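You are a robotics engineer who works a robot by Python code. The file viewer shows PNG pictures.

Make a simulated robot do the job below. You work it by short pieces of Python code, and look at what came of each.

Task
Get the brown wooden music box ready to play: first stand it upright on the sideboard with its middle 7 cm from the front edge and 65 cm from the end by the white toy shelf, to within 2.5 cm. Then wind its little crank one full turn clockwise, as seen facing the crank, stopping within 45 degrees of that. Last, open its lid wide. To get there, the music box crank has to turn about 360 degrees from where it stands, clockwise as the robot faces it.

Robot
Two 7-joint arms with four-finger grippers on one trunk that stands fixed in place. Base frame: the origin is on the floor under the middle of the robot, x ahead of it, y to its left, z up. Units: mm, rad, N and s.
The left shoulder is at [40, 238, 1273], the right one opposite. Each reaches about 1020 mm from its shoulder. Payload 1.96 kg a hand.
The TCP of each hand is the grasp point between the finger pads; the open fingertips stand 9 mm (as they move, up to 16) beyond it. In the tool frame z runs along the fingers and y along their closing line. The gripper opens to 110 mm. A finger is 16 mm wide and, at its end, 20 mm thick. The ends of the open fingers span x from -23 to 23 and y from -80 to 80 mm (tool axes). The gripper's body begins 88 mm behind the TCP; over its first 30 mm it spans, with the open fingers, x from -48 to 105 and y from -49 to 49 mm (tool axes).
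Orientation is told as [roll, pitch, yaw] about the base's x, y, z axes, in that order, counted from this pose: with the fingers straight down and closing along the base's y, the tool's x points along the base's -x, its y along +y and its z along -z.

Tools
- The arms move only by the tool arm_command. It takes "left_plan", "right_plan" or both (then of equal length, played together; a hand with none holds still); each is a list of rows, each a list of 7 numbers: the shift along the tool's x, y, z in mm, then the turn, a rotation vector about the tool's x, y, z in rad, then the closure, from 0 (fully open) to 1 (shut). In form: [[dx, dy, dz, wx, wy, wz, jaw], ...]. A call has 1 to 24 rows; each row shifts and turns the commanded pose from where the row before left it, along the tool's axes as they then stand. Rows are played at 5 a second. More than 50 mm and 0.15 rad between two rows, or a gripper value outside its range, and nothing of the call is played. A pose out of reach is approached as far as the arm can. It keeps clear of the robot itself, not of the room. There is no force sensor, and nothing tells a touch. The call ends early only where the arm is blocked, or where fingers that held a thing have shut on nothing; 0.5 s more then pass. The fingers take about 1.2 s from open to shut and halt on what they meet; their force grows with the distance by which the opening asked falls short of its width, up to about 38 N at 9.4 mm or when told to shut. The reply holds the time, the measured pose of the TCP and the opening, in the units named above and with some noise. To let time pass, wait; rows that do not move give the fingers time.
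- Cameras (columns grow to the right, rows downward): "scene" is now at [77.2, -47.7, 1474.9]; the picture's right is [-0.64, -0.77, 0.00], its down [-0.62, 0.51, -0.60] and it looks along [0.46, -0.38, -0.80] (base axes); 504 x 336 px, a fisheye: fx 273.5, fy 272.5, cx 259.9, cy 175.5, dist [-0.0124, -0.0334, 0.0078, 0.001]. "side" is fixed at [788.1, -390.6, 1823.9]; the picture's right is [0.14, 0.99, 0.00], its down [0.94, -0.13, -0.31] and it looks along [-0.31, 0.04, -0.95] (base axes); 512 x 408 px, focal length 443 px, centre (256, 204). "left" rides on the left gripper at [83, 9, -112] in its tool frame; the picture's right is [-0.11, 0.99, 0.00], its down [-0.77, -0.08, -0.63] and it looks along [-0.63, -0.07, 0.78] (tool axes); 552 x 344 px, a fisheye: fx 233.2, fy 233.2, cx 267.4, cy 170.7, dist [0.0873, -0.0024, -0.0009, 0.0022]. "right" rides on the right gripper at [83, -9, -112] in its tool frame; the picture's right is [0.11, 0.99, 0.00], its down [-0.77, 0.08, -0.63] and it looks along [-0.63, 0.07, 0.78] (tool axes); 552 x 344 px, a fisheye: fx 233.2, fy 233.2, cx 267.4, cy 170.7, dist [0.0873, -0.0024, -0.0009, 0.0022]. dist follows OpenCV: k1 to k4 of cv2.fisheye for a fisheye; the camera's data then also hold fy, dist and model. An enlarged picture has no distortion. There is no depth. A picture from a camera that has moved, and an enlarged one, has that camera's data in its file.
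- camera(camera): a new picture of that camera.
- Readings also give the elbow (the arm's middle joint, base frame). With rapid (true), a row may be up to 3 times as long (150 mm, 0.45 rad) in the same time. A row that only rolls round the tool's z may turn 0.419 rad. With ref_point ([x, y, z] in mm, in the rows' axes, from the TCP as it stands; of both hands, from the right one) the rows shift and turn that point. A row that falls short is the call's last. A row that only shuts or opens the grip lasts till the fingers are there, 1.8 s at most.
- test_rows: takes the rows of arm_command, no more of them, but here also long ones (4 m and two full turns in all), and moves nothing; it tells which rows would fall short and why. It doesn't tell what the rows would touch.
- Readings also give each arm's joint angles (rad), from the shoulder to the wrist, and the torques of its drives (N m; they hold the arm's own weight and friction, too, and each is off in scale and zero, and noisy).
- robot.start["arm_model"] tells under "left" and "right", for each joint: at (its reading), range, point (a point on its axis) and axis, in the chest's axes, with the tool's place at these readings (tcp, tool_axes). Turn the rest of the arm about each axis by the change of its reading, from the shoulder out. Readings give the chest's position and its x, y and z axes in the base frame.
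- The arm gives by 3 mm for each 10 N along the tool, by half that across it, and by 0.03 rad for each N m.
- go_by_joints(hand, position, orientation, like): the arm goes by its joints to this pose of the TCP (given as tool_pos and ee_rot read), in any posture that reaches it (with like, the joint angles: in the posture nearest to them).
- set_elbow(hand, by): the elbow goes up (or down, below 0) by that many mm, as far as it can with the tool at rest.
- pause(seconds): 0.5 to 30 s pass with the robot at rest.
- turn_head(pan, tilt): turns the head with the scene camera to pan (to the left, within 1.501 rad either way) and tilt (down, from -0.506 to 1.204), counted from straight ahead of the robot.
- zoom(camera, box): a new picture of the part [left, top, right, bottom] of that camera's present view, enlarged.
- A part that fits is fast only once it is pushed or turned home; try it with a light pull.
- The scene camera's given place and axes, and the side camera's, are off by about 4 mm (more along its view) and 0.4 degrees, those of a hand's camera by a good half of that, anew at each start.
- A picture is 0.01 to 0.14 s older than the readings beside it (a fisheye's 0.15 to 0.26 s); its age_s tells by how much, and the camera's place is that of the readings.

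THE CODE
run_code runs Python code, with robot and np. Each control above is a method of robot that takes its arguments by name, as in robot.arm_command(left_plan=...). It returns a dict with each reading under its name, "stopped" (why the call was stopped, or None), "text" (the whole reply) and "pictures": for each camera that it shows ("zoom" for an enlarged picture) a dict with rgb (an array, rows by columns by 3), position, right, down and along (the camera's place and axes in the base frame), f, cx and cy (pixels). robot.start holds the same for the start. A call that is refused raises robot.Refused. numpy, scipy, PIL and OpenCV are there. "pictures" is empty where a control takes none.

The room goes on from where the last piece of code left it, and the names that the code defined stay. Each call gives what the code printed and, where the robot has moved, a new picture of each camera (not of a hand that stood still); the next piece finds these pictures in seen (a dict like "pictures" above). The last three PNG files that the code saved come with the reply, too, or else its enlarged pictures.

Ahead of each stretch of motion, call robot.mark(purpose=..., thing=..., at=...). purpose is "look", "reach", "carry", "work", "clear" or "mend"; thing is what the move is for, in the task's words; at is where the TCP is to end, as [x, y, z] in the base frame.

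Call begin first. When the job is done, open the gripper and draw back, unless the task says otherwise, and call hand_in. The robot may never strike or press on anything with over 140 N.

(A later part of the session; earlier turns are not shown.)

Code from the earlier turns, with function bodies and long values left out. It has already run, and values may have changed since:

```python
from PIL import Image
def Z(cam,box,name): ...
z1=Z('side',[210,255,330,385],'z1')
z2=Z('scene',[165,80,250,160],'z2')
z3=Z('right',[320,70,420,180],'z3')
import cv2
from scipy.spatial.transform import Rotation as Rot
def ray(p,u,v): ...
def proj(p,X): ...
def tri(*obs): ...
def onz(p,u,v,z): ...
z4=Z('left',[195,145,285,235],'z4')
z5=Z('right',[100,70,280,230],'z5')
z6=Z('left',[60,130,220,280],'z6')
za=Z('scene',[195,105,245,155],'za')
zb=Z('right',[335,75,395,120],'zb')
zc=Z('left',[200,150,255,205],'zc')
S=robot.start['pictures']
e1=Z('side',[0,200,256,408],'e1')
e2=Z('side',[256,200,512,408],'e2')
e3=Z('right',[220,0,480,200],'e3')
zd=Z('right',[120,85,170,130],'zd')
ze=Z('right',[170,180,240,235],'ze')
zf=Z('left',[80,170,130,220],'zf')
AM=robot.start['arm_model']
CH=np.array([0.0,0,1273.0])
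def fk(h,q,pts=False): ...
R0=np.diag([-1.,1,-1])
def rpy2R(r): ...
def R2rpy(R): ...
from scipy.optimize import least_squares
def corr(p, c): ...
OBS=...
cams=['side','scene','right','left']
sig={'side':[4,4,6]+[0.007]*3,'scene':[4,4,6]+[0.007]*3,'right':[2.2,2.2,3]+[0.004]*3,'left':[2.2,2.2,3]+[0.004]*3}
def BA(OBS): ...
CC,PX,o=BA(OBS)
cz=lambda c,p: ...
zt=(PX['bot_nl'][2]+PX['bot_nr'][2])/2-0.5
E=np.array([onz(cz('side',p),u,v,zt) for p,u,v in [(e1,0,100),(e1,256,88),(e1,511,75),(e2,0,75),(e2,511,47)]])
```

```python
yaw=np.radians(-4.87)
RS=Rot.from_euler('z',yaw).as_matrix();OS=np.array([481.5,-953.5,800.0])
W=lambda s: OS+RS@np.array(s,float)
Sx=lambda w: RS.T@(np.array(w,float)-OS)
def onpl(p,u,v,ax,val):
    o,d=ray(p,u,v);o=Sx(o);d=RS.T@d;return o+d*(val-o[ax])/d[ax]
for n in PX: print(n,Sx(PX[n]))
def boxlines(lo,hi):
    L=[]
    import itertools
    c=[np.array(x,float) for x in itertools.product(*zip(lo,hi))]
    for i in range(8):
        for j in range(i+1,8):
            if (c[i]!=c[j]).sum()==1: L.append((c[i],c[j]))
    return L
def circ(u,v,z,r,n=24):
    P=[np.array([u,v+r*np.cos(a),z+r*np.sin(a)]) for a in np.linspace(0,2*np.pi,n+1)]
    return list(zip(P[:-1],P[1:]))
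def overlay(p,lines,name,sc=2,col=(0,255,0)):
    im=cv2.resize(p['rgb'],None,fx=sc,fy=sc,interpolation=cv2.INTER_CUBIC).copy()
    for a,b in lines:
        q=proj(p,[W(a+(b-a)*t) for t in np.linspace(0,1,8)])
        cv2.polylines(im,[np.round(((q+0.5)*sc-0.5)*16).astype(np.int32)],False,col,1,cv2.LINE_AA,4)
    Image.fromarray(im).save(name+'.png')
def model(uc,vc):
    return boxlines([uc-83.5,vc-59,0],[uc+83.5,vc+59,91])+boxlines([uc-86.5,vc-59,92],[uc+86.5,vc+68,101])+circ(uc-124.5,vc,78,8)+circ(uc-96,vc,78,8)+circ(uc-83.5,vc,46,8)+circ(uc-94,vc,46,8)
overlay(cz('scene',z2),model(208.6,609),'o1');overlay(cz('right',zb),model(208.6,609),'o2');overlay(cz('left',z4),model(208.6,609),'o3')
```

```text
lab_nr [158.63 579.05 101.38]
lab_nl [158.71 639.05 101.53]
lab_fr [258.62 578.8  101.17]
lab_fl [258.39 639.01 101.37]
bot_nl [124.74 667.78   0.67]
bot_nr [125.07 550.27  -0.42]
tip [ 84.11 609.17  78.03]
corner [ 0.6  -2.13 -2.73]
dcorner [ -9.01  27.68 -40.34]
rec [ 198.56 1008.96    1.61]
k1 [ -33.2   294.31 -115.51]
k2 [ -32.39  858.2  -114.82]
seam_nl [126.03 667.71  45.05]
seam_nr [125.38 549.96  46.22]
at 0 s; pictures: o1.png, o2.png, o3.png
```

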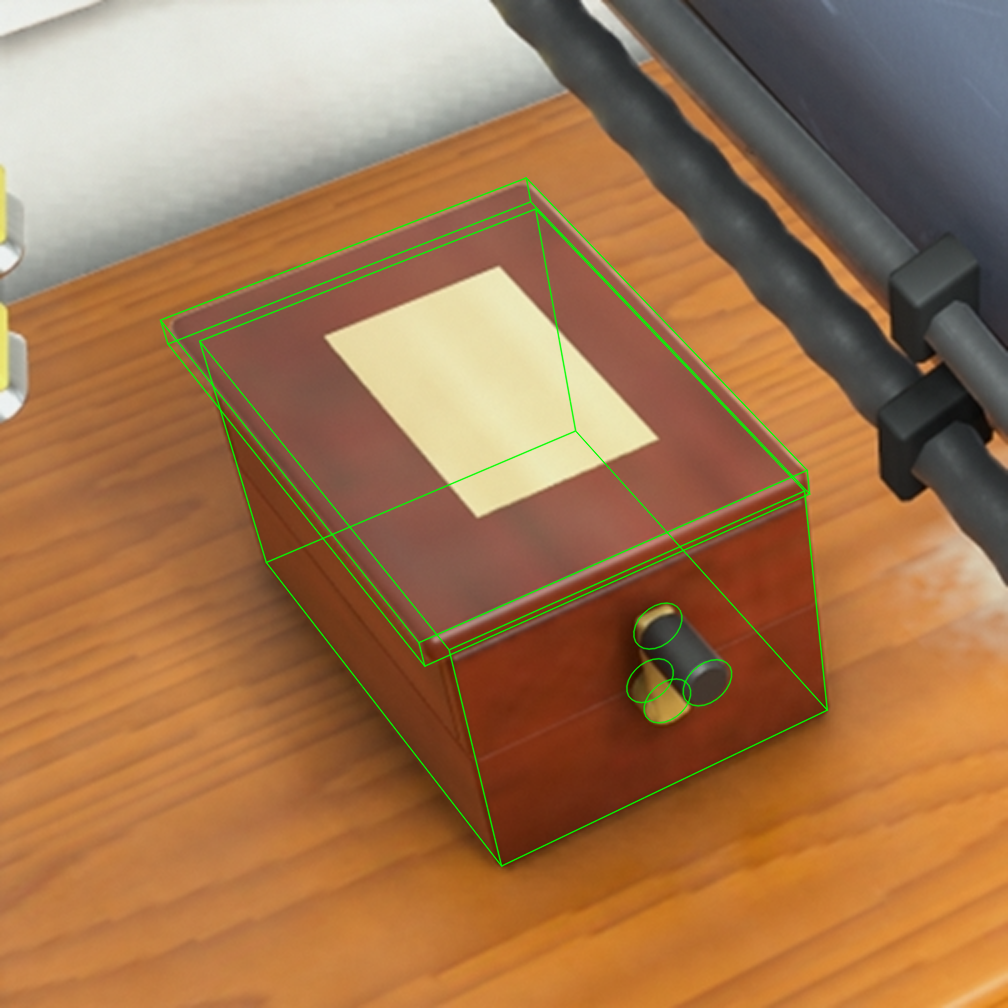

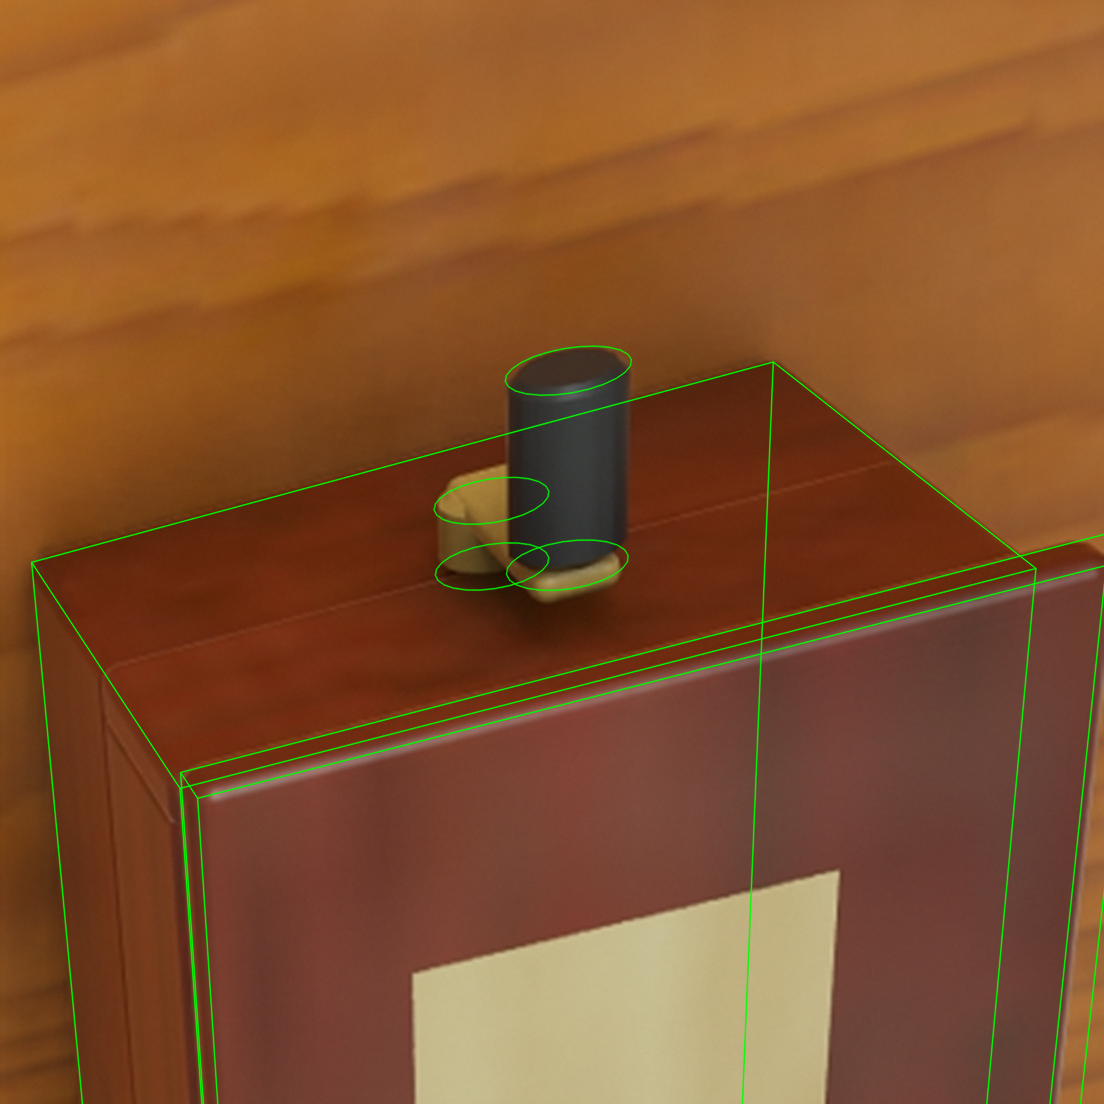

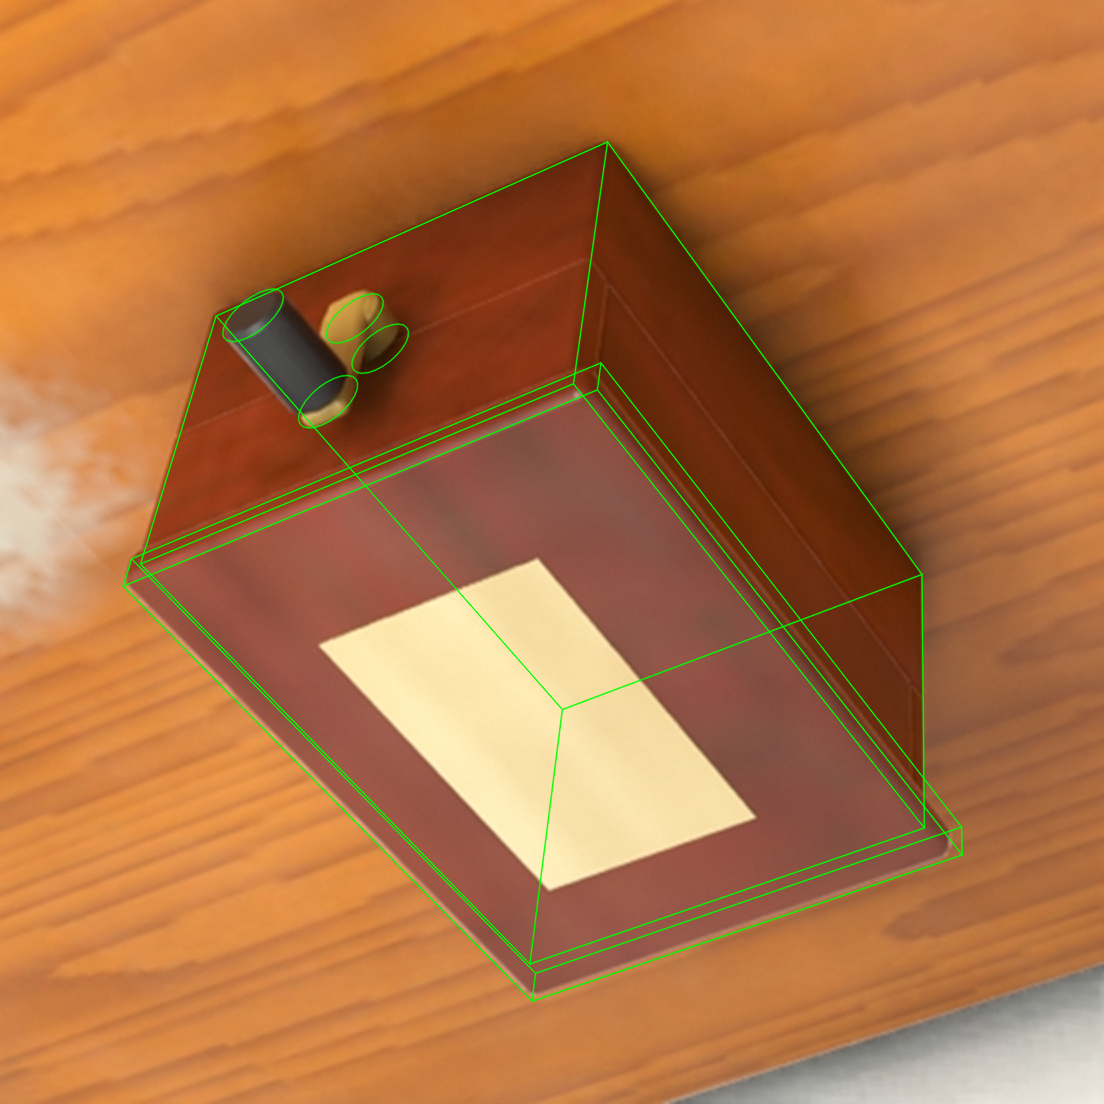

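```python
from scipy.spatial.transform import Slerp
unit=lambda a: np.array(a,float)/np.linalg.norm(a)
def ori(z,xh):
    z=unit(z);x=np.array(xh,float);x=unit(x-z*(x@z));return RS@np.array([x,np.cross(z,x),z]).T
def rows_of(p0,R0_,poses,jaws):
    rows=[];p,R=p0,R0_
    for (pp,RR),j in zip(poses,jaws):
        rows.append([float(a) for a in np.r_[R.T@(pp-p),Rot.from_matrix(R.T@RR).as_rotvec(),j]]);p,R=pp,RR
    return rows
st=robot.start
cur={h:(np.array(st[h+'_tool_pos'],float),rpy2R(st[h+'_ee_rot'])) for h in ['left','right']}
Q={h:np.array(st[h+'_joint angles']) for h in cur}
def iktrack(h,q,poses,n=30):
    q=q.copy();out=[];lim=np.array(AM[h]['range'])
    for pp,RR in poses:
        p0,Ra=fk(h,q);w=Rot.from_matrix(RR@Ra.T).as_rotvec()
        for t in np.linspace(0,1,n+1)[1:]:
            pt=p0+(pp-p0)*t;Rt=Rot.from_rotvec(w*t).as_matrix()@Ra
            for it in range(3):
                T,R,P,A=fk(h,q,True)
                J=np.vstack([np.cross(A,T-P).T/300,A.T]);e=np.r_[(pt-T)/300,Rot.from_matrix(Rt@R.T).as_rotvec()]
                q+=J.T@np.linalg.solve(J@J.T+1e-4*np.eye(6),e)
        T,R,P,A=fk(h,q,True);out.append(q.copy())
        print(q,'elbow',P[3].round(),'wrist',P[5].round(),'err %.1f'%np.linalg.norm(T-pp),'LIM' if ((q<lim[:,0])|(q>lim[:,1])).any() else '')
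    return out
dL=unit([0.5,-0.78,-0.37]);dR=unit([0.58,0.66,-0.48])
RL1=ori(dL,np.cross(dL,[0,1,0]));RL2=ori(dL,[0,-1,0])
RR1=ori(dR,np.cross(dR,[0,1,0]));RR2=ori(dR,[0,1,0]);RR3=ori(dR,[0,-1,0])
for R in [RL1,RL2]:
    print('L',RS.T@R[:,0],Rot.from_matrix(cur['left'][1].T@R).as_rotvec())
    iktrack('left',Q['left'],[(W([205,693,55]),R),(W([70,734,55]),R),(W([70,570,190]),R)])
def Rcr(a): return RS@Rot.from_rotvec([np.radians(a),0,0]).as_matrix()@RS.T@ori([1,0,0],[0,0,1])
for R in [RR1,RR2,RR3]:
    print('R',RS.T@R[:,0],Rot.from_matrix(cur['right'][1].T@R).as_rotvec())
    P_=[(W([205,525,55]),R),(W([70,566,55]),R)]+[(W([-45,650,60]),Rcr(a)) for a in [0,120,240,360]]
    iktrack('right',Q['right'],P_)
    print(robot.test_rows(right_plan=rows_of(*cur['right'],P_,[1]*6))['text'])
```

```text
L [ 0.59 -0.    0.8 ] [ 1.44  0.93 -2.54]
[ 0.9  -0.21 -1.    0.65 -1.66  0.46 -0.64] elbow [ 385.  117. 1022.] wrist [646. -93. 939.] err 0.0 
[ 0.64  0.07 -1.05  1.41 -2.57  0.58  0.22] elbow [317. 241. 926.] wrist [515. -41. 939.] err 0.0 
[ 0.78 -0.28 -1.01  1.3  -2.89  0.84  0.38] elbow [346.  91. 987.] wrist [ 501. -204. 1074.] err 0.0 LIM
L [-0.63 -0.62  0.47] [ 1.26 -0.28 -1.28]
[ 0.9  -0.22 -0.98  0.65 -1.68  0.47 -2.22] elbow [ 384.  116. 1021.] wrist [646. -93. 939.] err 0.0 
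[ 0.63  0.07 -1.03  1.41 -2.57  0.6  -1.37] elbow [314. 239. 924.] wrist [515. -41. 939.] err 0.0 
[ 0.77 -0.28 -0.99  1.3  -2.89  0.85 -1.21] elbow [343.  89. 985.] wrist [ 501. -204. 1074.] err 0.0 LIM
R [0.64 0.   0.77] [-0.87  1.03  2.12]
[1.07 0.06 1.6  1.04 0.62 4.11 2.44] elbow [ 426. -297. 1062.] wrist [ 586. -586.  964.] err 0.0 LIM
[ 1.2  -0.12  1.94  1.61  0.73  3.56  2.44] elbow [ 448. -217. 1100.] wrist [ 455. -534.  964.] err 0.0 LIM
[ 1.14 -0.49  2.48  2.05  1.81  3.72  1.94] elbow [ 392.  -50. 1080.] wrist [ 265. -283.  860.] err 0.0 LIM
[ 1.03 -0.59  2.31  2.05  1.73  3.97  3.97] elbow [ 356.  -14. 1057.] wrist [ 265. -283.  860.] err 0.0 LIM
[ 0.95 -0.64  2.18  2.05  1.7   4.11  6.04] elbow [ 330.    4. 1040.] wrist [ 265. -283.  860.] err 0.0 LIM
[ 0.88 -0.67  2.09  2.05  1.68  4.21  8.12] elbow [ 310.   15. 1028.] wrist [ 265. -283.  860.] err 0.0 LIM
right hand would fall short: row 1, 2, 3, 4, 5, 6 (row 1: joint 6, 7 at its end (1 is at the shoulder); short by 104.0 mm and 0.524 rad; another posture of the arm reaches the last pose)
R [-0.51  0.75  0.42] [-1.1   0.09  0.75]
[1.14 0.06 1.74 1.04 2.11 2.14 2.42] elbow [ 437. -299. 1084.] wrist [ 586. -586.  964.] err 0.0 
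[ 0.83 -0.16  1.43  1.61  1.85  3.03  1.9 ] elbow [ 368. -200.  977.] wrist [ 455. -534.  964.] err 0.0 LIM
[ 1.2  -0.4   2.6   2.05  1.91  3.5   2.03] elbow [ 415.  -80. 1096.] wrist [ 265. -283.  860.] err 0.0 LIM
[ 1.08 -0.54  2.39  2.05  1.76  3.87  3.99] elbow [ 372.  -28. 1067.] wrist [ 265. -283.  860.] err 0.0 LIM
[ 0.98 -0.62  2.24  2.05  1.71  4.05  6.05] elbow [ 342.   -3. 1048.] wrist [ 265. -283.  860.] err 0.0 LIM
[ 0.91 -0.66  2.13  2.05  1.68  4.17  8.13] elbow [ 319.   10. 1034.] wrist [ 265. -283.  860.] err 0.0 LIM
right hand would fall short: row 3, 4, 5, 6 (row 3: joint 3, 6 at its end (1 is at the shoulder); short by 82.0 mm and 0.908 rad; another posture of the arm reaches the last pose)
R [ 0.51 -0.75 -0.42] [-0.11 -1.32 -2.04]
[ 1.21  0.08  1.89  1.04  1.99  2.09 -0.78] elbow [ 447. -306. 1109.] wrist [ 586. -586.  964.] err 0.0 
[ 1.18 -0.12  1.92  1.61  1.52  2.75 -1.48] elbow [ 446. -215. 1095.] wrist [ 455. -534.  964.] err 0.0 
[ 0.88 -0.67  2.08  2.05  3.42  2.07 -2.7 ] elbow [ 309.   15. 1028.] wrist [ 265. -283.  860.] err 0.0 LIM
[ 1.15 -0.47  2.5   2.05  2.85  2.59 -1.21] elbow [ 396.  -54. 1083.] wrist [ 265. -283.  860.] err 0.0 LIM
[ 1.23 -0.34  2.67  2.05  2.11  3.22  0.13] elbow [ 428. -103. 1106.] wrist [ 265. -283.  860.] err 0.0 LIM
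[ 1.13 -0.5   2.47  2.05  1.8   3.75  1.93] elbow [ 389.  -46. 1078.] wrist [ 265. -283.  860.] err 0.0 LIM
right hand would fall short: row 3, 4, 5, 6 (row 3: the arm would meet the robot's body; short by 27.0 mm and 0.367 rad; another posture of the arm reaches the last pose)
at 0 s; pictures: scene, side
```

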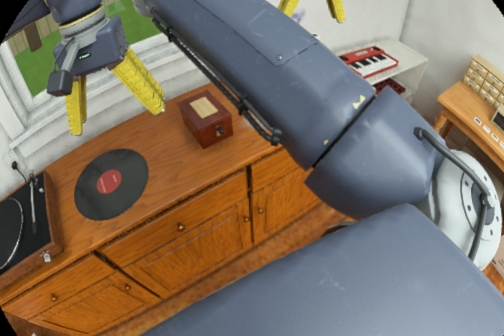

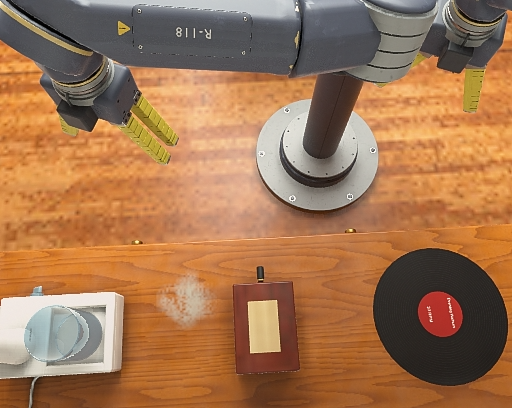

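```python
def ik(h,pp,RR,q0,q3=None,it=60):
    q=np.array(q0,float).copy()
    if q3 is not None: q[2]=q3
    for _ in range(it):
        T,R,P,A=fk(h,q,True)
        J=np.vstack([np.cross(A,T-P).T/300,A.T]);e=np.r_[(pp-T)/300,Rot.from_matrix(RR@R.T).as_rotvec()]
        if q3 is not None: J[:,2]=0
        if np.linalg.norm(e)<1e-5: break
        dq=J.T@np.linalg.solve(J@J.T+1e-4*np.eye(6),e);q+=dq*min(1,0.5/np.abs(dq).max())
    return q,np.linalg.norm(e)
wrap=lambda q:(q+np.pi)%(2*np.pi)-np.pi
def sols(h,pp,RR,q3s):
    lim=np.array(AM[h]['range']);res=[]
    for q3 in q3s:
        found=[]
        for q5 in [-2,0,2]:
            for q6 in [-1,1]:
                q,e=ik(h,pp,RR,[0.5,0.2,q3,1.3,q5,q6,0],q3,30);q=wrap(q)
                if e<1e-3 and q[3]>0.2 and abs(q[1])<1.57 and not any(np.abs(q-f).max()<0.02 for f in found): found.append(q)
        for q in sorted(found,key=lambda q:q[5]):
            P=fk(h,q,True)[2];print('  ',q,'elbow',P[3].round(),'LIM' if ((q<lim[:,0])|(q>lim[:,1])).any() else '');res.append(q)
    return res
print('crank');sols('right',W([-45,650,60]),Rcr(0),[-1.1,-0.8,-0.5,-0.2,0.1])
print('carry start');sols('right',W([205,525,55]),RR1,[-1.2,-0.8,-0.4,0])
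print('carry end');sols('right',W([70,566,55]),RR1,[-1.2,-0.8,-0.4,0]);
```

```text
crank
   [ 0.15  0.89 -1.1   2.05 -0.75 -1.41 -0.89] elbow [ 100. -563.  976.] 
   [ 0.15  0.89 -1.1   2.05  1.58  1.41  1.45] elbow [ 100. -563.  976.] 
   [-0.05  0.79 -0.8   2.05 -0.87 -1.17 -1.06] elbow [  46. -536.  944.] 
   [-0.05  0.79 -0.8   2.05  1.63  1.17  1.44] elbow [  46. -536.  944.] 
   [-0.22  0.62 -0.5   2.05 -0.99 -0.87 -1.27] elbow [ -13. -482.  906.] 
   [-0.22  0.62 -0.5   2.05  1.7   0.87  1.41] elbow [ -13. -483.  906.] 
   [-0.33  0.36 -0.2   2.05 -1.03 -0.49 -1.61] elbow [ -64. -387.  868.] 
   [-0.33  0.36 -0.2   2.05  1.86  0.49  1.28] elbow [ -64. -388.  868.] 
   [-0.35  0.03  0.1   2.05  0.04 -0.16 -3.04] elbow [ -79. -254.  846.] LIM
   [-0.35  0.03  0.1   2.05  3.1   0.16  0.03] elbow [ -79. -255.  846.] LIM
carry start
   [ 0.88  0.94 -1.2   1.04  2.75 -0.74  2.29] elbow [ 268. -576. 1098.] 
   [ 0.87  0.94 -1.2   1.04 -0.77  0.74 -1.23] elbow [ 268. -576. 1098.] 
   [ 0.7   0.87 -0.8   1.04  2.41 -0.88  2.51] elbow [ 254. -560. 1056.] 
   [ 0.7   0.87 -0.8   1.04 -1.19  0.88 -1.09] elbow [ 254. -560. 1056.] 
   [ 0.58  0.74 -0.4   1.04  2.11 -1.08  2.68] elbow [ 249. -528. 1010.] 
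   [ 0.58  0.74 -0.4   1.04 -1.62  1.08 -1.04] elbow [ 249. -528. 1010.] 
   [ 0.54  0.57  0.    1.04  1.85 -1.36  2.79] elbow [ 259. -477.  969.] 
   [ 0.54  0.57  0.    1.04 -2.06  1.36 -1.12] elbow [ 259. -477.  969.] 
carry end
   [ 0.66  1.19 -1.2   1.61  2.66 -0.33  2.22] elbow [ 169. -637. 1127.] 
   [ 0.66  1.19 -1.2   1.61 -0.65  0.33 -1.09] elbow [ 169. -637. 1127.] 
   [ 0.4   1.12 -0.8   1.61  2.25 -0.46  2.59] elbow [ 145. -626. 1084.] 
   [ 0.4   1.12 -0.8   1.61 -1.13  0.46 -0.78] elbow [ 145. -626. 1084.] 
   [ 0.19  0.97 -0.4   1.61  1.98 -0.71  2.84] elbow [ 120. -595. 1022.] 
   [ 0.19  0.97 -0.4   1.61 -1.53  0.71 -0.67] elbow [ 120. -595. 1022.] 
   [ 0.11  0.7   0.    1.61  1.81 -1.12  3.  ] elbow [ 111. -522.  939.] 
   [ 0.11  0.7   0.    1.61 -1.94  1.13 -0.75] elbow [ 111. -522.  939.]
at 0 s; pictures: none, as the robot has not moved
```

```python
print('desk corner',[onz(S['scene'],436,99,z).round() for z in (500,600,750)],'leg foot',onz(S['right'],98,59,0).round(),onz(S['left'],84,130,0).round())
print('appliance',[Sx(onz(cz('side',e1),u,v,z)).round() for u,v,z in [(224,181,860),(221,336,860),(0,290,1000),(0,290,1100)]])
print('appl top corner',Sx(tri((cz('side',e1),224,181),(cz('right',z5),446,228))[0]))
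h1=Z('right',[130,150,280,300],'h1')
qpre,e=ik('right',W([165,490,135]),RR2,[0.7,0.87,-0.9,1.04,-1.19,0.88,-2.66],-0.9);print(qpre,e)
for t in np.linspace(0,1,11):
    q=Q['right']+(qpre-Q['right'])*t;T,R,P,A=fk('right',q,True)
    print('%.1f'%t,'tcp',Sx(T).round(),'z',RS.T@R[:,2],'wrist',Sx(P[5]).round(),'elbow',P[3].round())
for R in [RL1,RL2]:
    P_=[(W([170,730,135]),R),(W([208,693,55]),R),(W([70,734,55]),R),(W([70,670,120]),R),(W([70,570,190]),R)]
    print(robot.test_rows(left_plan=rows_of(*cur['left'],P_,[1]*6))['text'])
```

```text
desk corner [array([  345., -1952.,   500.]), array([  317., -1757.,   600.]), array([  276., -1464.,   750.])] leg foot [  201. -1580.     0.] [  195. -1587.     0.]
appliance [array([119., 294.,  60.]), array([278., 298.,  60.]), array([225., 140., 200.]), array([229., 194., 300.])]
appl top corner [118.66 293.61  57.28]
h1 (552, 552, 3) {'position': array([ 393.1, -507.1, 1370.8]), 'right': array([ 0.36,  0.93, -0.  ]), 'down': array([ 0.73, -0.28,  0.63]), 'along': array([ 0.59, -0.22, -0.78]), 'f': 721.8, 'cx': 509.4, 'cy': 71.4, 'age_s': 0.197}
[ 0.73  1.1  -0.9   1.29 -1.08  0.81 -2.53] 6.695829403953209e-06
0.0 tcp [-46. 414. 459.] z [ 0.  0. -1.] wrist [-46. 414. 686.] elbow [ 460. -200. 1410.]
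0.1 tcp [-140.  326.  504.] z [-0.34 -0.25 -0.91] wrist [-63. 382. 711.] elbow [ 473. -253. 1369.]
0.2 tcp [-222.  286.  589.] z [-0.67 -0.37 -0.64] wrist [-69. 371. 734.] elbow [ 476. -305. 1325.]
0.3 tcp [-266.  302.  694.] z [-0.91 -0.33 -0.24] wrist [-58. 377. 748.] elbow [ 468. -354. 1281.]
0.4 tcp [-252.  364.  790.] z [-0.97 -0.13  0.2 ] wrist [-30. 395. 745.] elbow [ 451. -401. 1239.]
0.5 tcp [-177.  455.  843.] z [-0.82  0.17  0.55] wrist [  9. 416. 717.] elbow [ 426. -445. 1200.]
0.6 tcp [-59. 547. 823.] z [-0.49  0.5   0.72] wrist [ 52. 433. 660.] elbow [ 393. -486. 1167.]
0.7 tcp [ 69. 612. 721.] z [-0.08  0.76  0.64] wrist [ 87. 438. 576.] elbow [ 353. -524. 1141.]
0.8 tcp [167. 628. 550.] z [0.29 0.89 0.35] wrist [101. 425. 470.] elbow [ 307. -560. 1123.]
0.9 tcp [204. 586. 340.] z [ 0.52  0.85 -0.06] wrist [ 85. 392. 354.] elbow [ 258. -592. 1116.]
1.0 tcp [165. 490. 135.] z [ 0.58  0.66 -0.48] wrist [ 33. 340. 244.] elbow [ 207. -620. 1119.]
every row is in reach
every row is in reach
at 0 s; pictures: scene, side, h1.png
```

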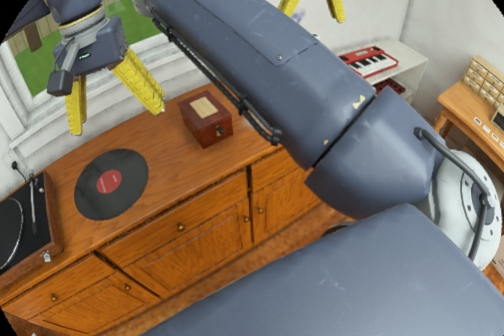

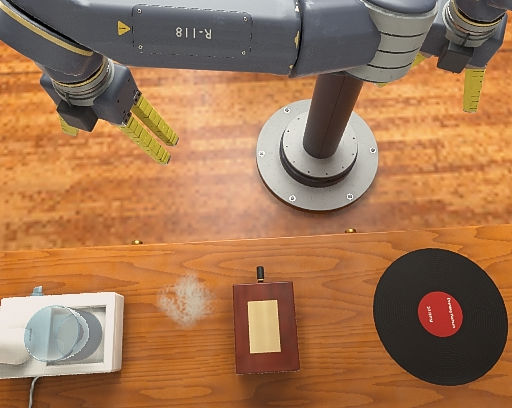

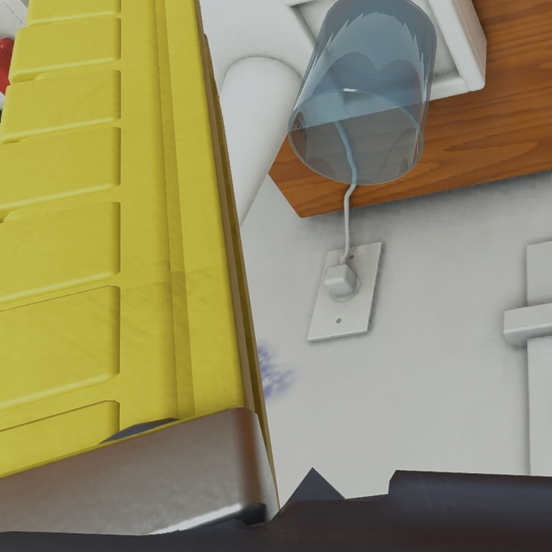

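```python
def pathdev(h,qa,qb,show=False):
    Ts=[];Rs=[]
    for t in np.linspace(0,1,11):
        T,R,P,A=fk(h,qa+(qb-qa)*t,True);Ts.append(T);Rs.append(R)
        if show: print('%.1f'%t,'tcp',Sx(T).round(),'z',RS.T@R[:,2],'x',RS.T@R[:,0],'wrist',Sx(P[5]).round(),'elbow',P[3].round())
    Ts=np.array(Ts);d=Ts[-1]-Ts[0];s=np.clip((Ts-Ts[0])@d/(d@d),0,1)
    dev=np.linalg.norm(Ts-Ts[0]-np.outer(s,d),axis=1).max()
    ang=sum(np.linalg.norm(Rot.from_matrix(a.T@b).as_rotvec()) for a,b in zip(Rs[:-1],Rs[1:]))
    return round(dev),round(np.linalg.norm(np.diff(Ts,axis=0),axis=1).sum()),round(ang,2)
Rz=lambda a: Rot.from_rotvec([0,0,np.radians(a)]).as_matrix()
lim=np.array(AM['right']['range'])
for d in [dR,unit([0.55,0.45,-0.7]),unit([0.7,0.4,-0.55]),unit([0.7,0.0,-0.7])]:
  for roll in [0,-90,-180]:
    R=ori(d,[0,1,0])@Rz(roll)
    for q3 in [-0.8,-0.3,0.2]:
        q,e=ik('right',W([165,490,150]),R,[0.7,0.87,q3,1.04,2.3,-0.88,0.9+np.radians(roll)],q3)
        print(d,roll,q,'%.0e'%e,pathdev('right',Q['right'],q),'LIM' if ((q<lim[:,0])|(q>lim[:,1])).any() else '')
```

```text
[ 0.58  0.66 -0.48] 0 [ 0.7   1.09 -0.8   1.31  2.4  -0.85  1.12] 5e-06 (446, 1604, np.float64(5.15)) 
[ 0.58  0.66 -0.48] 0 [ 0.5   0.91 -0.3   1.31  2.11 -1.14  1.35] 2e-08 (391, 1433, np.float64(5.11)) 
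[ 0.58  0.66 -0.48] 0 [ 0.48  0.61  0.2   1.31  1.86 -1.62  1.53] 7e-09 (347, 1270, np.float64(5.06)) 
[ 0.58  0.66 -0.48] -90 [ 0.7   1.09 -0.8   1.31  2.4  -0.85 -0.45] 5e-06 (446, 1604, np.float64(5.66)) 
[ 0.58  0.66 -0.48] -90 [ 0.5   0.91 -0.3   1.31  2.11 -1.14 -0.22] 2e-08 (391, 1433, np.float64(5.65)) 
[ 0.58  0.66 -0.48] -90 [ 0.47  0.61  0.2   1.31  1.86 -1.62 -0.04] 7e-09 (347, 1270, np.float64(5.69)) 
[ 0.58  0.66 -0.48] -180 [ 0.7   1.09 -0.8   1.31  2.4  -0.85 -2.02] 5e-06 (446, 1603, np.float64(6.51)) 
[ 0.58  0.66 -0.48] -180 [ 0.5   0.91 -0.3   1.31  2.11 -1.14 -1.79] 2e-08 (391, 1433, np.float64(6.53)) 
[ 0.58  0.66 -0.48] -180 [ 0.47  0.61  0.2   1.31  1.86 -1.62 -1.61] 7e-09 (347, 1269, np.float64(6.62)) 
[ 0.55  0.45 -0.7 ] 0 [ 0.76  1.09 -0.8   1.46  1.84 -0.97  1.84] 7e-09 (472, 1727, np.float64(5.42)) 
[ 0.55  0.45 -0.7 ] 0 [ 0.55  0.9  -0.3   1.46  1.71 -1.31  1.91] 4e-08 (407, 1533, np.float64(5.33)) 
[ 0.55  0.45 -0.7 ] 0 [ 0.52  0.55  0.2   1.46  1.56 -1.83  1.95] 3e-09 (350, 1335, np.float64(5.24)) 
[ 0.55  0.45 -0.7 ] -90 [ 0.76  1.09 -0.8   1.46  1.84 -0.97  0.27] 7e-09 (472, 1727, np.float64(5.73)) 
[ 0.55  0.45 -0.7 ] -90 [ 0.55  0.9  -0.3   1.46  1.71 -1.31  0.34] 4e-08 (407, 1533, np.float64(5.75)) 
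[ 0.55  0.45 -0.7 ] -90 [ 0.52  0.55  0.2   1.46  1.56 -1.83  0.38] 3e-09 (350, 1335, np.float64(5.81)) 
[ 0.55  0.45 -0.7 ] -180 [ 0.76  1.09 -0.8   1.46  1.84 -0.97 -1.3 ] 7e-09 (472, 1727, np.float64(6.42)) 
[ 0.55  0.45 -0.7 ] -180 [ 0.55  0.9  -0.3   1.46  1.71 -1.31 -1.23] 4e-08 (407, 1532, np.float64(6.53)) 
[ 0.55  0.45 -0.7 ] -180 [ 0.52  0.55  0.2   1.46  1.56 -1.83 -1.19] 3e-09 (350, 1335, np.float64(6.7)) 
[ 0.72  0.41 -0.56] 0 [ 0.65  1.14 -0.8   1.57  1.6  -0.6   1.77] 1e-05 (447, 1672, np.float64(5.27)) 
[ 0.72  0.41 -0.56] 0 [ 0.41  0.95 -0.3   1.57  1.54 -0.93  1.77] 3e-08 (385, 1482, np.float64(5.17)) 
[ 0.72  0.41 -0.56] 0 [ 0.38  0.57  0.2   1.57  1.45 -1.47  1.73] 7e-07 (327, 1273, np.float64(5.08)) 
[ 0.72  0.41 -0.56] -90 [ 0.65  1.14 -0.8   1.57  1.6  -0.6   0.2 ] 1e-05 (447, 1672, np.float64(5.56)) 
[ 0.72  0.41 -0.56] -90 [ 0.41  0.95 -0.3   1.57  1.54 -0.93  0.2 ] 4e-08 (385, 1482, np.float64(5.6)) 
[ 0.72  0.41 -0.56] -90 [ 0.38  0.57  0.2   1.57  1.45 -1.47  0.16] 7e-07 (327, 1273, np.float64(5.68)) 
[ 0.72  0.41 -0.56] -180 [ 0.65  1.14 -0.8   1.57  1.6  -0.6  -1.37] 1e-05 (447, 1672, np.float64(6.25)) 
[ 0.72  0.41 -0.56] -180 [ 0.41  0.95 -0.3   1.57  1.54 -0.93 -1.37] 3e-08 (385, 1481, np.float64(6.39)) 
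[ 0.72  0.41 -0.56] -180 [ 0.38  0.57  0.2   1.57  1.45 -1.47 -1.41] 7e-07 (326, 1273, np.float64(6.61)) 
[ 0.71  0.   -0.71] 0 [ 0.71  1.05 -0.8   1.74  1.   -1.17  2.64] 3e-09 (481, 1809, np.float64(5.64)) 
[ 0.71  0.   -0.71] 0 [ 0.47  0.82 -0.3   1.74  1.02 -1.43  2.42] 8e-06 (398, 1568, np.float64(5.44)) 
[ 0.71  0.   -0.71] 0 [ 0.45  0.39  0.2   1.74  0.92 -1.76  2.07] 2e-08 (316, 1302, np.float64(5.23)) 
[ 0.71  0.   -0.71] -90 [ 0.71  1.05 -0.8   1.74  1.   -1.17  1.07] 4e-09 (481, 1809, np.float64(5.81)) 
[ 0.71  0.   -0.71] -90 [ 0.47  0.82 -0.3   1.74  1.02 -1.43  0.85] 8e-06 (398, 1568, np.float64(5.82)) 
[ 0.71  0.   -0.71] -90 [ 0.45  0.39  0.2   1.74  0.92 -1.76  0.5 ] 2e-08 (316, 1302, np.float64(5.86)) 
[ 0.71  0.   -0.71] -180 [ 0.71  1.05 -0.8   1.74  1.   -1.17 -0.5 ] 4e-09 (481, 1809, np.float64(6.36)) 
[ 0.71  0.   -0.71] -180 [ 0.47  0.82 -0.3   1.74  1.02 -1.43 -0.72] 8e-06 (398, 1568, np.float64(6.55)) 
[ 0.71  0.   -0.71] -180 [ 0.45  0.39  0.2   1.74  0.92 -1.76 -1.07] 2e-08 (316, 1302, np.float64(6.8))
at 0 s; pictures: none, as the robot has not moved
```

```python
print('left crank');sols('left',W([-45,650,60]),Rcr(0),[-1.6,-1.2,-0.8,-0.4])
print('right later change')
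dR2=unit([0.62,0.5,-0.6])
for xh in ([0,-1,0],[0,0,-1]):
    R=ori(dR2,xh)
    qs=iktrack('right',Q['right'],[(W([205,525,55]),R),(W([70,566,55]),R),(W([20,500,100]),R)])
    for q3 in [-0.5,-0.2]:
        q,e=ik('right',W([-90,640,90]),Rcr(110),[-0.22,0.62,-0.5,2.05,1.7,0.87,-2.9],q3)
        print(q,pathdev('right',qs[-1],q,q3==-0.2))
print('rows with via')
for via,zd_ in [([60,470,300],[1,0,0]),([60,470,250],[0.95,0.2,-0.2]),([0,470,200],[1,0,0.1]),([150,470,300],[1,0,0.2])]:
    for xh in ([0,-1,0],[0,1,0]):
        a0=110 if xh[1]<0 else -100
        P_=[(W(via),ori(zd_,xh)),(W([205,525,55]),ori(dR,xh)),(W([70,566,55]),ori(dR,xh)),(W([-60,560,70]),ori([1,0.3,-0.2],xh))]+[(W([-45,650,60]),Rcr(a0+a)) for a in [0,110,220,335]]
        print(via,zd_,xh,robot.test_rows(right_plan=rows_of(*cur['right'],P_,[1]*9))['text'])
```

```text
left crank
   [ 0.52 -0.35 -1.6   1.13 -0.51 -1.76 -0.93] elbow [240.  56. 921.] 
   [ 0.52 -0.35 -1.6   1.13  1.55  1.76  1.12] elbow [240.  56. 921.] 
   [ 0.24 -0.39 -1.2   1.13 -1.1  -1.35 -1.2 ] elbow [147.  40. 891.] 
   [ 0.24 -0.39 -1.2   1.13  1.28  1.35  1.18] elbow [147.  40. 891.] 
   [-0.01 -0.54 -0.8   1.13 -1.74 -0.94 -1.26] elbow [ 59.  -9. 905.] LIM
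   [-0.01 -0.54 -0.8   1.13  0.91  0.94  1.38] elbow [ 59.  -9. 905.] LIM
   [-0.2  -0.76 -0.4   1.13 -2.6  -0.65 -0.95] elbow [  8. -77. 962.] LIM
   [-0.2  -0.76 -0.4   1.13  0.21  0.65  1.85] elbow [  8. -77. 962.] LIM
right later change
[ 1.18 -0.05  1.73  1.23  2.12  1.97 -0.59] elbow [ 448. -249. 1100.] wrist [ 579. -550.  992.] err 0.0 
[ 1.06 -0.25  1.69  1.75  1.9   2.52 -1.04] elbow [ 419. -159. 1056.] wrist [ 448. -497.  992.] err 0.0 
[ 1.24 -0.09  1.87  1.85  1.28  2.89 -1.65] elbow [ 457. -230. 1121.] wrist [ 393. -559. 1037.] err 0.0 LIM
[-0.32  0.7  -0.5   2.2   1.68  0.96 -3.  ] (415, 1138, np.float64(5.6))
0.0 tcp [ 20. 500. 100.] z [ 0.62  0.5  -0.6 ] x [ 0.36 -0.87 -0.35] wrist [-122.  386.  237.] elbow [ 457. -230. 1121.]
0.1 tcp [-60. 417.  64.] z [ 0.4   0.3  -0.87] x [ 0.55 -0.83 -0.03] wrist [-152.  349.  261.] elbow [ 428. -254. 1059.]
0.2 tcp [-135.  332.   64.] z [ 0.14 -0.   -0.99] x [ 0.79 -0.6   0.11] wrist [-167.  333.  290.] elbow [ 390. -277. 1003.]
0.3 tcp [-189.  257.  100.] z [-0.09 -0.34 -0.94] x [ 0.96 -0.28  0.01] wrist [-168.  335.  313.] elbow [ 344. -298.  955.]
0.4 tcp [-210.  205.  160.] z [-0.22 -0.66 -0.72] x [ 0.95  0.   -0.3 ] wrist [-159.  355.  323.] elbow [ 290. -318.  915.]
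0.5 tcp [-192.  186.  225.] z [-0.19 -0.9  -0.4 ] x [ 0.73  0.14 -0.67] wrist [-148.  390.  315.] elbow [ 230. -336.  884.]
0.6 tcp [-142.  208.  271.] z [-0.   -1.   -0.07] x [ 0.36  0.07 -0.93] wrist [-141.  435.  288.] elbow [ 166. -353.  863.]
0.7 tcp [-79. 274. 280.] z [ 0.31 -0.94  0.16] x [-0.02 -0.18 -0.98] wrist [-150.  487.  244.] elbow [  99. -369.  853.]
0.8 tcp [-33. 377. 244.] z [ 0.65 -0.72  0.24] x [-0.25 -0.5  -0.83] wrist [-181.  542.  189.] elbow [  30. -385.  854.]
0.9 tcp [-31. 505. 173.] z [ 0.9  -0.39  0.17] x [-0.23 -0.79 -0.57] wrist [-237.  594.  134.] elbow [ -37. -400.  867.]
1.0 tcp [-90. 640.  90.] z [ 1. -0.  0.] x [ 0.   -0.94 -0.34] wrist [-318.  640.   90.] elbow [-102. -414.  891.]
[-0.44  0.42 -0.2   2.2   1.88  0.57 -3.13] (399, 1083, np.float64(5.59))
[ 1.22 -0.04  1.8   1.23  2.08  1.94  0.5 ] elbow [ 454. -252. 1113.] wrist [ 580. -550.  992.] err 0.0 
[ 1.14 -0.24  1.8   1.75  1.85  2.46  0.03] elbow [ 434. -165. 1083.] wrist [ 448. -497.  992.] err 0.0 
[ 1.29 -0.07  1.92  1.85  1.34  2.77 -0.47] elbow [ 463. -236. 1138.] wrist [ 393. -559. 1037.] err 0.0 
[-0.32  0.7  -0.5   2.2   1.68  0.96 -3.  ] (433, 1187, np.float64(6.39))
0.0 tcp [ 20. 500. 100.] z [ 0.62  0.5  -0.6 ] x [-0.47 -0.38 -0.8 ] wrist [-122.  386.  237.] elbow [ 463. -236. 1138.]
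0.1 tcp [-63. 409.  63.] z [ 0.41  0.28 -0.87] x [-0.34 -0.84 -0.43] wrist [-155.  346.  261.] elbow [ 436. -260. 1074.]
0.2 tcp [-140.  320.   66.] z [ 0.15 -0.03 -0.99] x [ 0.   -1.    0.03] wrist [-173.  327.  291.] elbow [ 399. -282. 1016.]
0.3 tcp [-195.  243.  106.] z [-0.09 -0.37 -0.92] x [ 0.47 -0.83  0.29] wrist [-175.  327.  317.] elbow [ 352. -303.  965.]
0.4 tcp [-214.  190.  171.] z [-0.22 -0.69 -0.69] x [ 0.86 -0.47  0.2 ] wrist [-165.  347.  329.] elbow [ 298. -322.  922.]
0.5 tcp [-194.  174.  239.] z [-0.19 -0.91 -0.37] x [ 0.97 -0.12 -0.2 ] wrist [-151.  381.  323.] elbow [ 238. -340.  889.]
0.6 tcp [-141.  200.  286.] z [ 0.01 -1.   -0.04] x [ 0.75  0.03 -0.66] wrist [-143.  428.  296.] elbow [ 173. -356.  866.]
0.7 tcp [-77. 270. 293.] z [ 0.32 -0.93  0.19] x [ 0.32 -0.08 -0.94] wrist [-149.  482.  250.] elbow [ 104. -372.  855.]
0.8 tcp [-30. 375. 253.] z [ 0.65 -0.71  0.26] x [-0.06 -0.39 -0.92] wrist [-178.  538.  194.] elbow [  34. -386.  855.]
0.9 tcp [-28. 504. 177.] z [ 0.91 -0.38  0.18] x [-0.18 -0.73 -0.66] wrist [-235.  592.  136.] elbow [ -35. -401.  867.]
1.0 tcp [-90. 640.  90.] z [ 1. -0.  0.] x [ 0.   -0.94 -0.34] wrist [-318.  640.   90.] elbow [-102. -414.  891.]
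[-0.44  0.42 -0.2   2.2   1.88  0.57 -3.13] (414, 1123, np.float64(6.39))
rows with via
[60, 470, 300] [1, 0, 0] [0, -1, 0] right hand would fall short: row 1, 4, 5, 6, 7, 8 (row 1: the arm would meet the other arm; short by 95.0 mm and 1.1 rad; another posture of the arm reaches the last pose)
[60, 470, 300] [1, 0, 0] [0, 1, 0] right hand would fall short: row 4, 5, 6, 7, 8 (row 4: joint 3, 6 at its end (1 is at the shoulder); short by 35.0 mm and 0.157 rad; another posture of the arm reaches the last pose)
[60, 470, 250] [0.95, 0.2, -0.2] [0, -1, 0] right hand would fall short: row 4, 5, 6, 7, 8 (row 4: joint 3, 6 at its end (1 is at the shoulder); short by 35.0 mm and 0.157 rad; another posture of the arm reaches the last pose)
[60, 470, 250] [0.95, 0.2, -0.2] [0, 1, 0] right hand would fall short: row 4, 5, 6, 7, 8 (row 4: joint 3, 6 at its end (1 is at the shoulder); short by 35.0 mm and 0.157 rad; another posture of the arm reaches the last pose)
[0, 470, 200] [1, 0, 0.1] [0, -1, 0] right hand would fall short: row 2, 3, 4, 6, 7, 8 (row 2: joint 5, 7 at its end (1 is at the shoulder); short by 128.0 mm and 0.559 rad; another posture of the arm reaches the last pose)
[0, 470, 200] [1, 0, 0.1] [0, 1, 0] right hand would fall short: row 1, 2, 4, 5, 6, 7, 8 (row 1: joint 3, 6 at its end (1 is at the shoulder); short by 32.0 mm and 0.227 rad; another posture of the arm reaches the last pose)
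[150, 470, 300] [1, 0, 0.2] [0, -1, 0] right hand would fall short: row 1, 4, 5, 6, 7, 8 (row 1: the arm would meet the robot's body; short by 147.0 mm and 1.361 rad; another posture of the arm reaches the last pose)
[150, 470, 300] [1, 0, 0.2] [0, 1, 0] right hand would fall short: row 4, 5, 6, 7, 8 (row 4: joint 3, 6 at its end (1 is at the shoulder); short by 35.0 mm and 0.157 rad; another posture of the arm reaches the last pose)
at 0 s; pictures: scene, side
```

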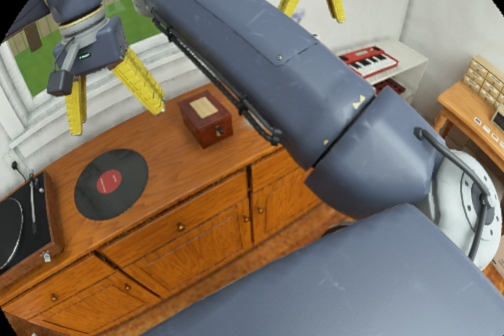

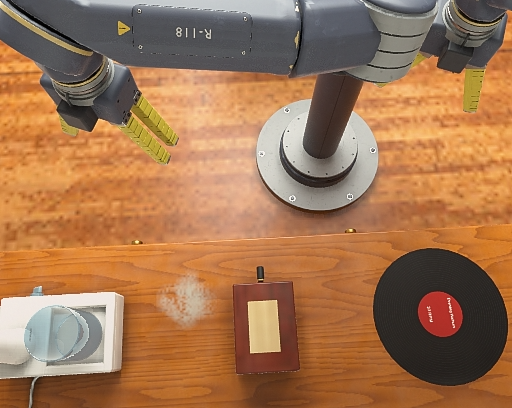

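```python
def tr(h,P_):
    t=robot.test_rows(**{h+'_plan':rows_of(*cur[h],P_,[1]*len(P_))})['text'];return t
RL3=ori(dL,[0,1,0])
for nm,R,pre in [('RL2',RL2,[60,0,-100]),('RL1',RL1,[0,-100]),('RL1',RL1,[0,-120,-235]),('RL1',RL1,[0,-120,-180])]:
    P_=[(W([208,693,55]),R),(W([70,734,55]),R)]+[(W([-80,680,70]),Rcr(a)) for a in pre]+[(W([-45,650,60]),Rcr(pre[-1]+a)) for a in [0,90,180,240,300,335]]
    for n in (len(P_),len(P_)-2,len(P_)-4):
        try:
            print(nm,pre,n,tr('left',P_[:n]));break
        except robot.Refused as e: print('ref',e)
```

```text
RL2 [60, 0, -100] 11 left hand would fall short: row 3, 4, 5, 6, 7, 8, 9, 10, 11 (row 3: the arm would meet the robot's body; short by 10.0 mm and 0.07 rad; no clear posture reaches the last pose from here; it does with the tool turned by [0.035, 0.436, -0.297] rad about the base axes)
RL1 [0, -100] 10 left hand would fall short: row 3, 4, 5, 6, 7, 8, 9, 10 (row 3: the arm would meet the robot's body; short by 9.0 mm and 0.052 rad; no clear posture reaches the last pose from here; it does with the tool turned by [0.035, 0.436, -0.297] rad about the base axes)
RL1 [0, -120, -235] 11 left hand would fall short: row 3, 4, 5, 6, 7, 8, 9, 10, 11 (row 3: the arm would meet the robot's body; short by 9.0 mm and 0.052 rad; no clear posture reaches the last pose from here; it does with the tool turned by [0.0, 0.087, -0.524] rad about the base axes)
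RL1 [0, -120, -180] 11 left hand would fall short: row 3, 4, 5, 6, 7, 8, 9, 10, 11 (row 3: the arm would meet the robot's body; short by 9.0 mm and 0.052 rad; no clear posture reaches the last pose from here; it does with the tool turned by [0.017, 0.175, -0.489] rad about the base axes)
at 0 s; pictures: scene, side
```

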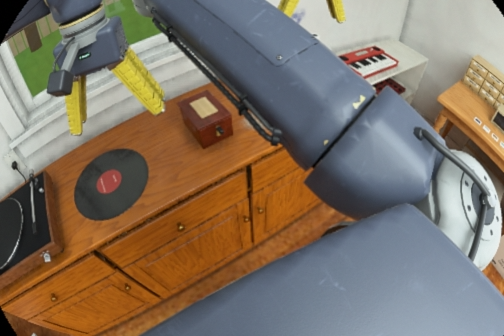

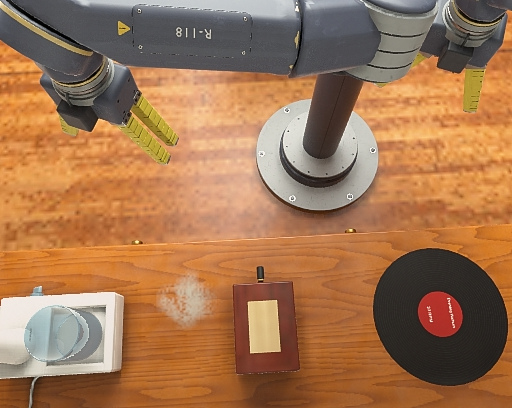

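```python
from scipy.optimize import minimize
import time
def fkv(h,Qs):
    m=AM[h];n=len(Qs);R=np.tile(np.eye(3),(n,1,1));t=np.zeros((n,3));P=[]
    for i in range(7):
        a=unit(m['axis'][i]);p=np.array(m['point'][i]);P.append(R@p+t+CH)
        K=np.array([[0,-a[2],a[1]],[a[2],0,-a[0]],[-a[1],a[0],0]]);th=(Qs[:,i]-m['at'][i])[:,None,None]
        Ri=np.eye(3)+np.sin(th)*K+(1-np.cos(th))*(K@K)
        t=np.einsum('nij,nj->ni',R,p-Ri@p)+t;R=R@Ri
    return R@np.array(m['tcp'])+t+CH,R@np.array(m['tool_axes']).T,np.array(P)
def segcost(qa,qb,n=10):
    T,R,P=fkv('right',qa+np.outer(np.linspace(0,1,n+1),qb-qa))
    L=np.linalg.norm(np.diff(T,axis=0),axis=1).sum()
    ang=np.linalg.norm(np.diff(R,axis=0),axis=(1,2)).sum()/np.sqrt(2)
    d=T[-1]-T[0];s=np.clip((T-T[0])@d/(d@d+1e-6),0,1);dev=np.linalg.norm(T-T[0]-np.outer(s,d),axis=1).max()
    Ts=(T-OS)@RS
    pen=np.maximum(0,140-Ts[:,2]).sum()+np.maximum(0,Ts[:,0]-300).sum()+np.maximum(0,380-Ts[:,1]).sum()
    return L,ang,dev,pen
res_={}
t0=time.time()
for nm,R,seed in [('A',RR2,[0.7,0.87,-0.5,1.04,2.3,-0.88,1.1]),('B',RR3,[0.7,0.87,-0.5,1.04,2.3,-0.88,-2]),('C',RR2,[0.7,0.87,-0.5,1.04,-1.3,0.88,-2.5])]:
    qt,e=ik('right',W([165,490,150]),R,seed,-0.5)
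    for k in (1,2):
        def f(x):
            qs=[Q['right']]+list(x.reshape(-1,7))+[qt];c=0
            for a,b in zip(qs[:-1],qs[1:]):
                L,ang,dev,pen=segcost(a,b,6);c+=L+150*ang+3*pen+20*np.linalg.norm(a-b)
            return c
        x0=np.concatenate([Q['right']+(qt-Q['right'])*(i+1)/(k+1) for i in range(k)])
        o=minimize(f,x0,method='L-BFGS-B',bounds=[(a+0.15,b-0.15) for a,b in lim]*k,options={'maxiter':40})
        qs=[Q['right']]+list(o.x.reshape(-1,7))+[qt];res_[nm,k]=qs
        print(nm,k,round(o.fun),round(time.time()-t0))
        for a,b in zip(qs[:-1],qs[1:]): print('   ',b,Sx(fk('right',b)[0]).round(),RS.T@fk('right',b)[1][:,2],np.array(segcost(a,b)))
```

```text
A 1 1679 0
    [ 0.53 -0.25  0.22  1.38  0.39  1.68  1.37] [ 72. 569. 268.] [-0.01 -0.93  0.35] [334.47   2.28  41.36   0.13]
    [ 0.56  1.   -0.5   1.31  2.22 -1.    1.26] [165. 490. 150.] [ 0.58  0.66 -0.48] [485.21   2.8  198.71   4.31]
A 2 1502 1
    [ 0.73 -0.25  0.37  1.65  0.57  1.74  1.35] [ 19. 483. 360.] [-0.24 -0.97  0.01] [195.66   1.75  44.1    0.57]
    [-0.01  0.78 -0.1   1.74  1.48  0.4   1.53] [112. 447. 209.] [0.96 0.02 0.27] [299.98   2.13  99.3    0.  ]
    [ 0.56  1.   -0.5   1.31  2.22 -1.    1.26] [165. 490. 150.] [ 0.58  0.66 -0.48] [134.85   1.22  21.75   0.  ]
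B 1 1919 1
    [ 0.49 -0.25  0.32  1.4   0.08  1.68 -0.22] [ 34. 561. 290.] [-0.11 -0.8   0.59] [306.64   3.17  49.05   0.  ]
    [ 0.56  1.   -0.5   1.31  2.22 -1.   -1.88] [165. 490. 150.] [ 0.58  0.66 -0.48] [514.52   3.39 196.07   0.  ]
B 2 1731 2
    [ 0.8  -0.21  0.55  1.5   0.11  1.81  0.34] [-16. 461. 394.] [-0.53 -0.8   0.28] [164.59   2.28  53.58   1.38]
    [-0.02  0.52  0.05  1.76  0.65  0.73 -0.67] [ 50. 466. 271.] [ 0.73 -0.09  0.68] [217.77   2.25  59.34   0.  ]
    [ 0.56  1.   -0.5   1.31  2.22 -1.   -1.88] [165. 490. 150.] [ 0.58  0.66 -0.48] [262.79   1.9   45.75   0.  ]
C 1 1687 2
    [ 0.51  0.22  0.77  1.35 -1.76  2.71 -1.99] [-65. 506. 334.] [-0.24  0.69  0.68] [414.82   3.23 147.21   0.  ]
    [ 0.56  1.   -0.5   1.31 -1.45  1.   -2.41] [165. 490. 150.] [ 0.58  0.66 -0.48] [399.66   1.81 116.82   0.  ]
C 2 1501 3
    [ 1.2  -0.05  0.93  1.29 -0.74  2.71 -0.19] [-86. 426. 446.] [-0.98 -0.19 -0.05] [94.49  1.7  29.32  0.  ]
    [ 0.44  0.66  0.45  1.2  -1.73  2.71 -2.29] [-56. 438. 345.] [-0.15  0.91  0.38] [183.42   1.97  34.77   0.  ]
    [ 0.56  1.   -0.5   1.31 -1.45  1.   -2.41] [165. 490. 150.] [ 0.58  0.66 -0.48] [324.61   1.46  53.07   0.  ]
at 0 s; pictures: none, as the robot has not moved
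```

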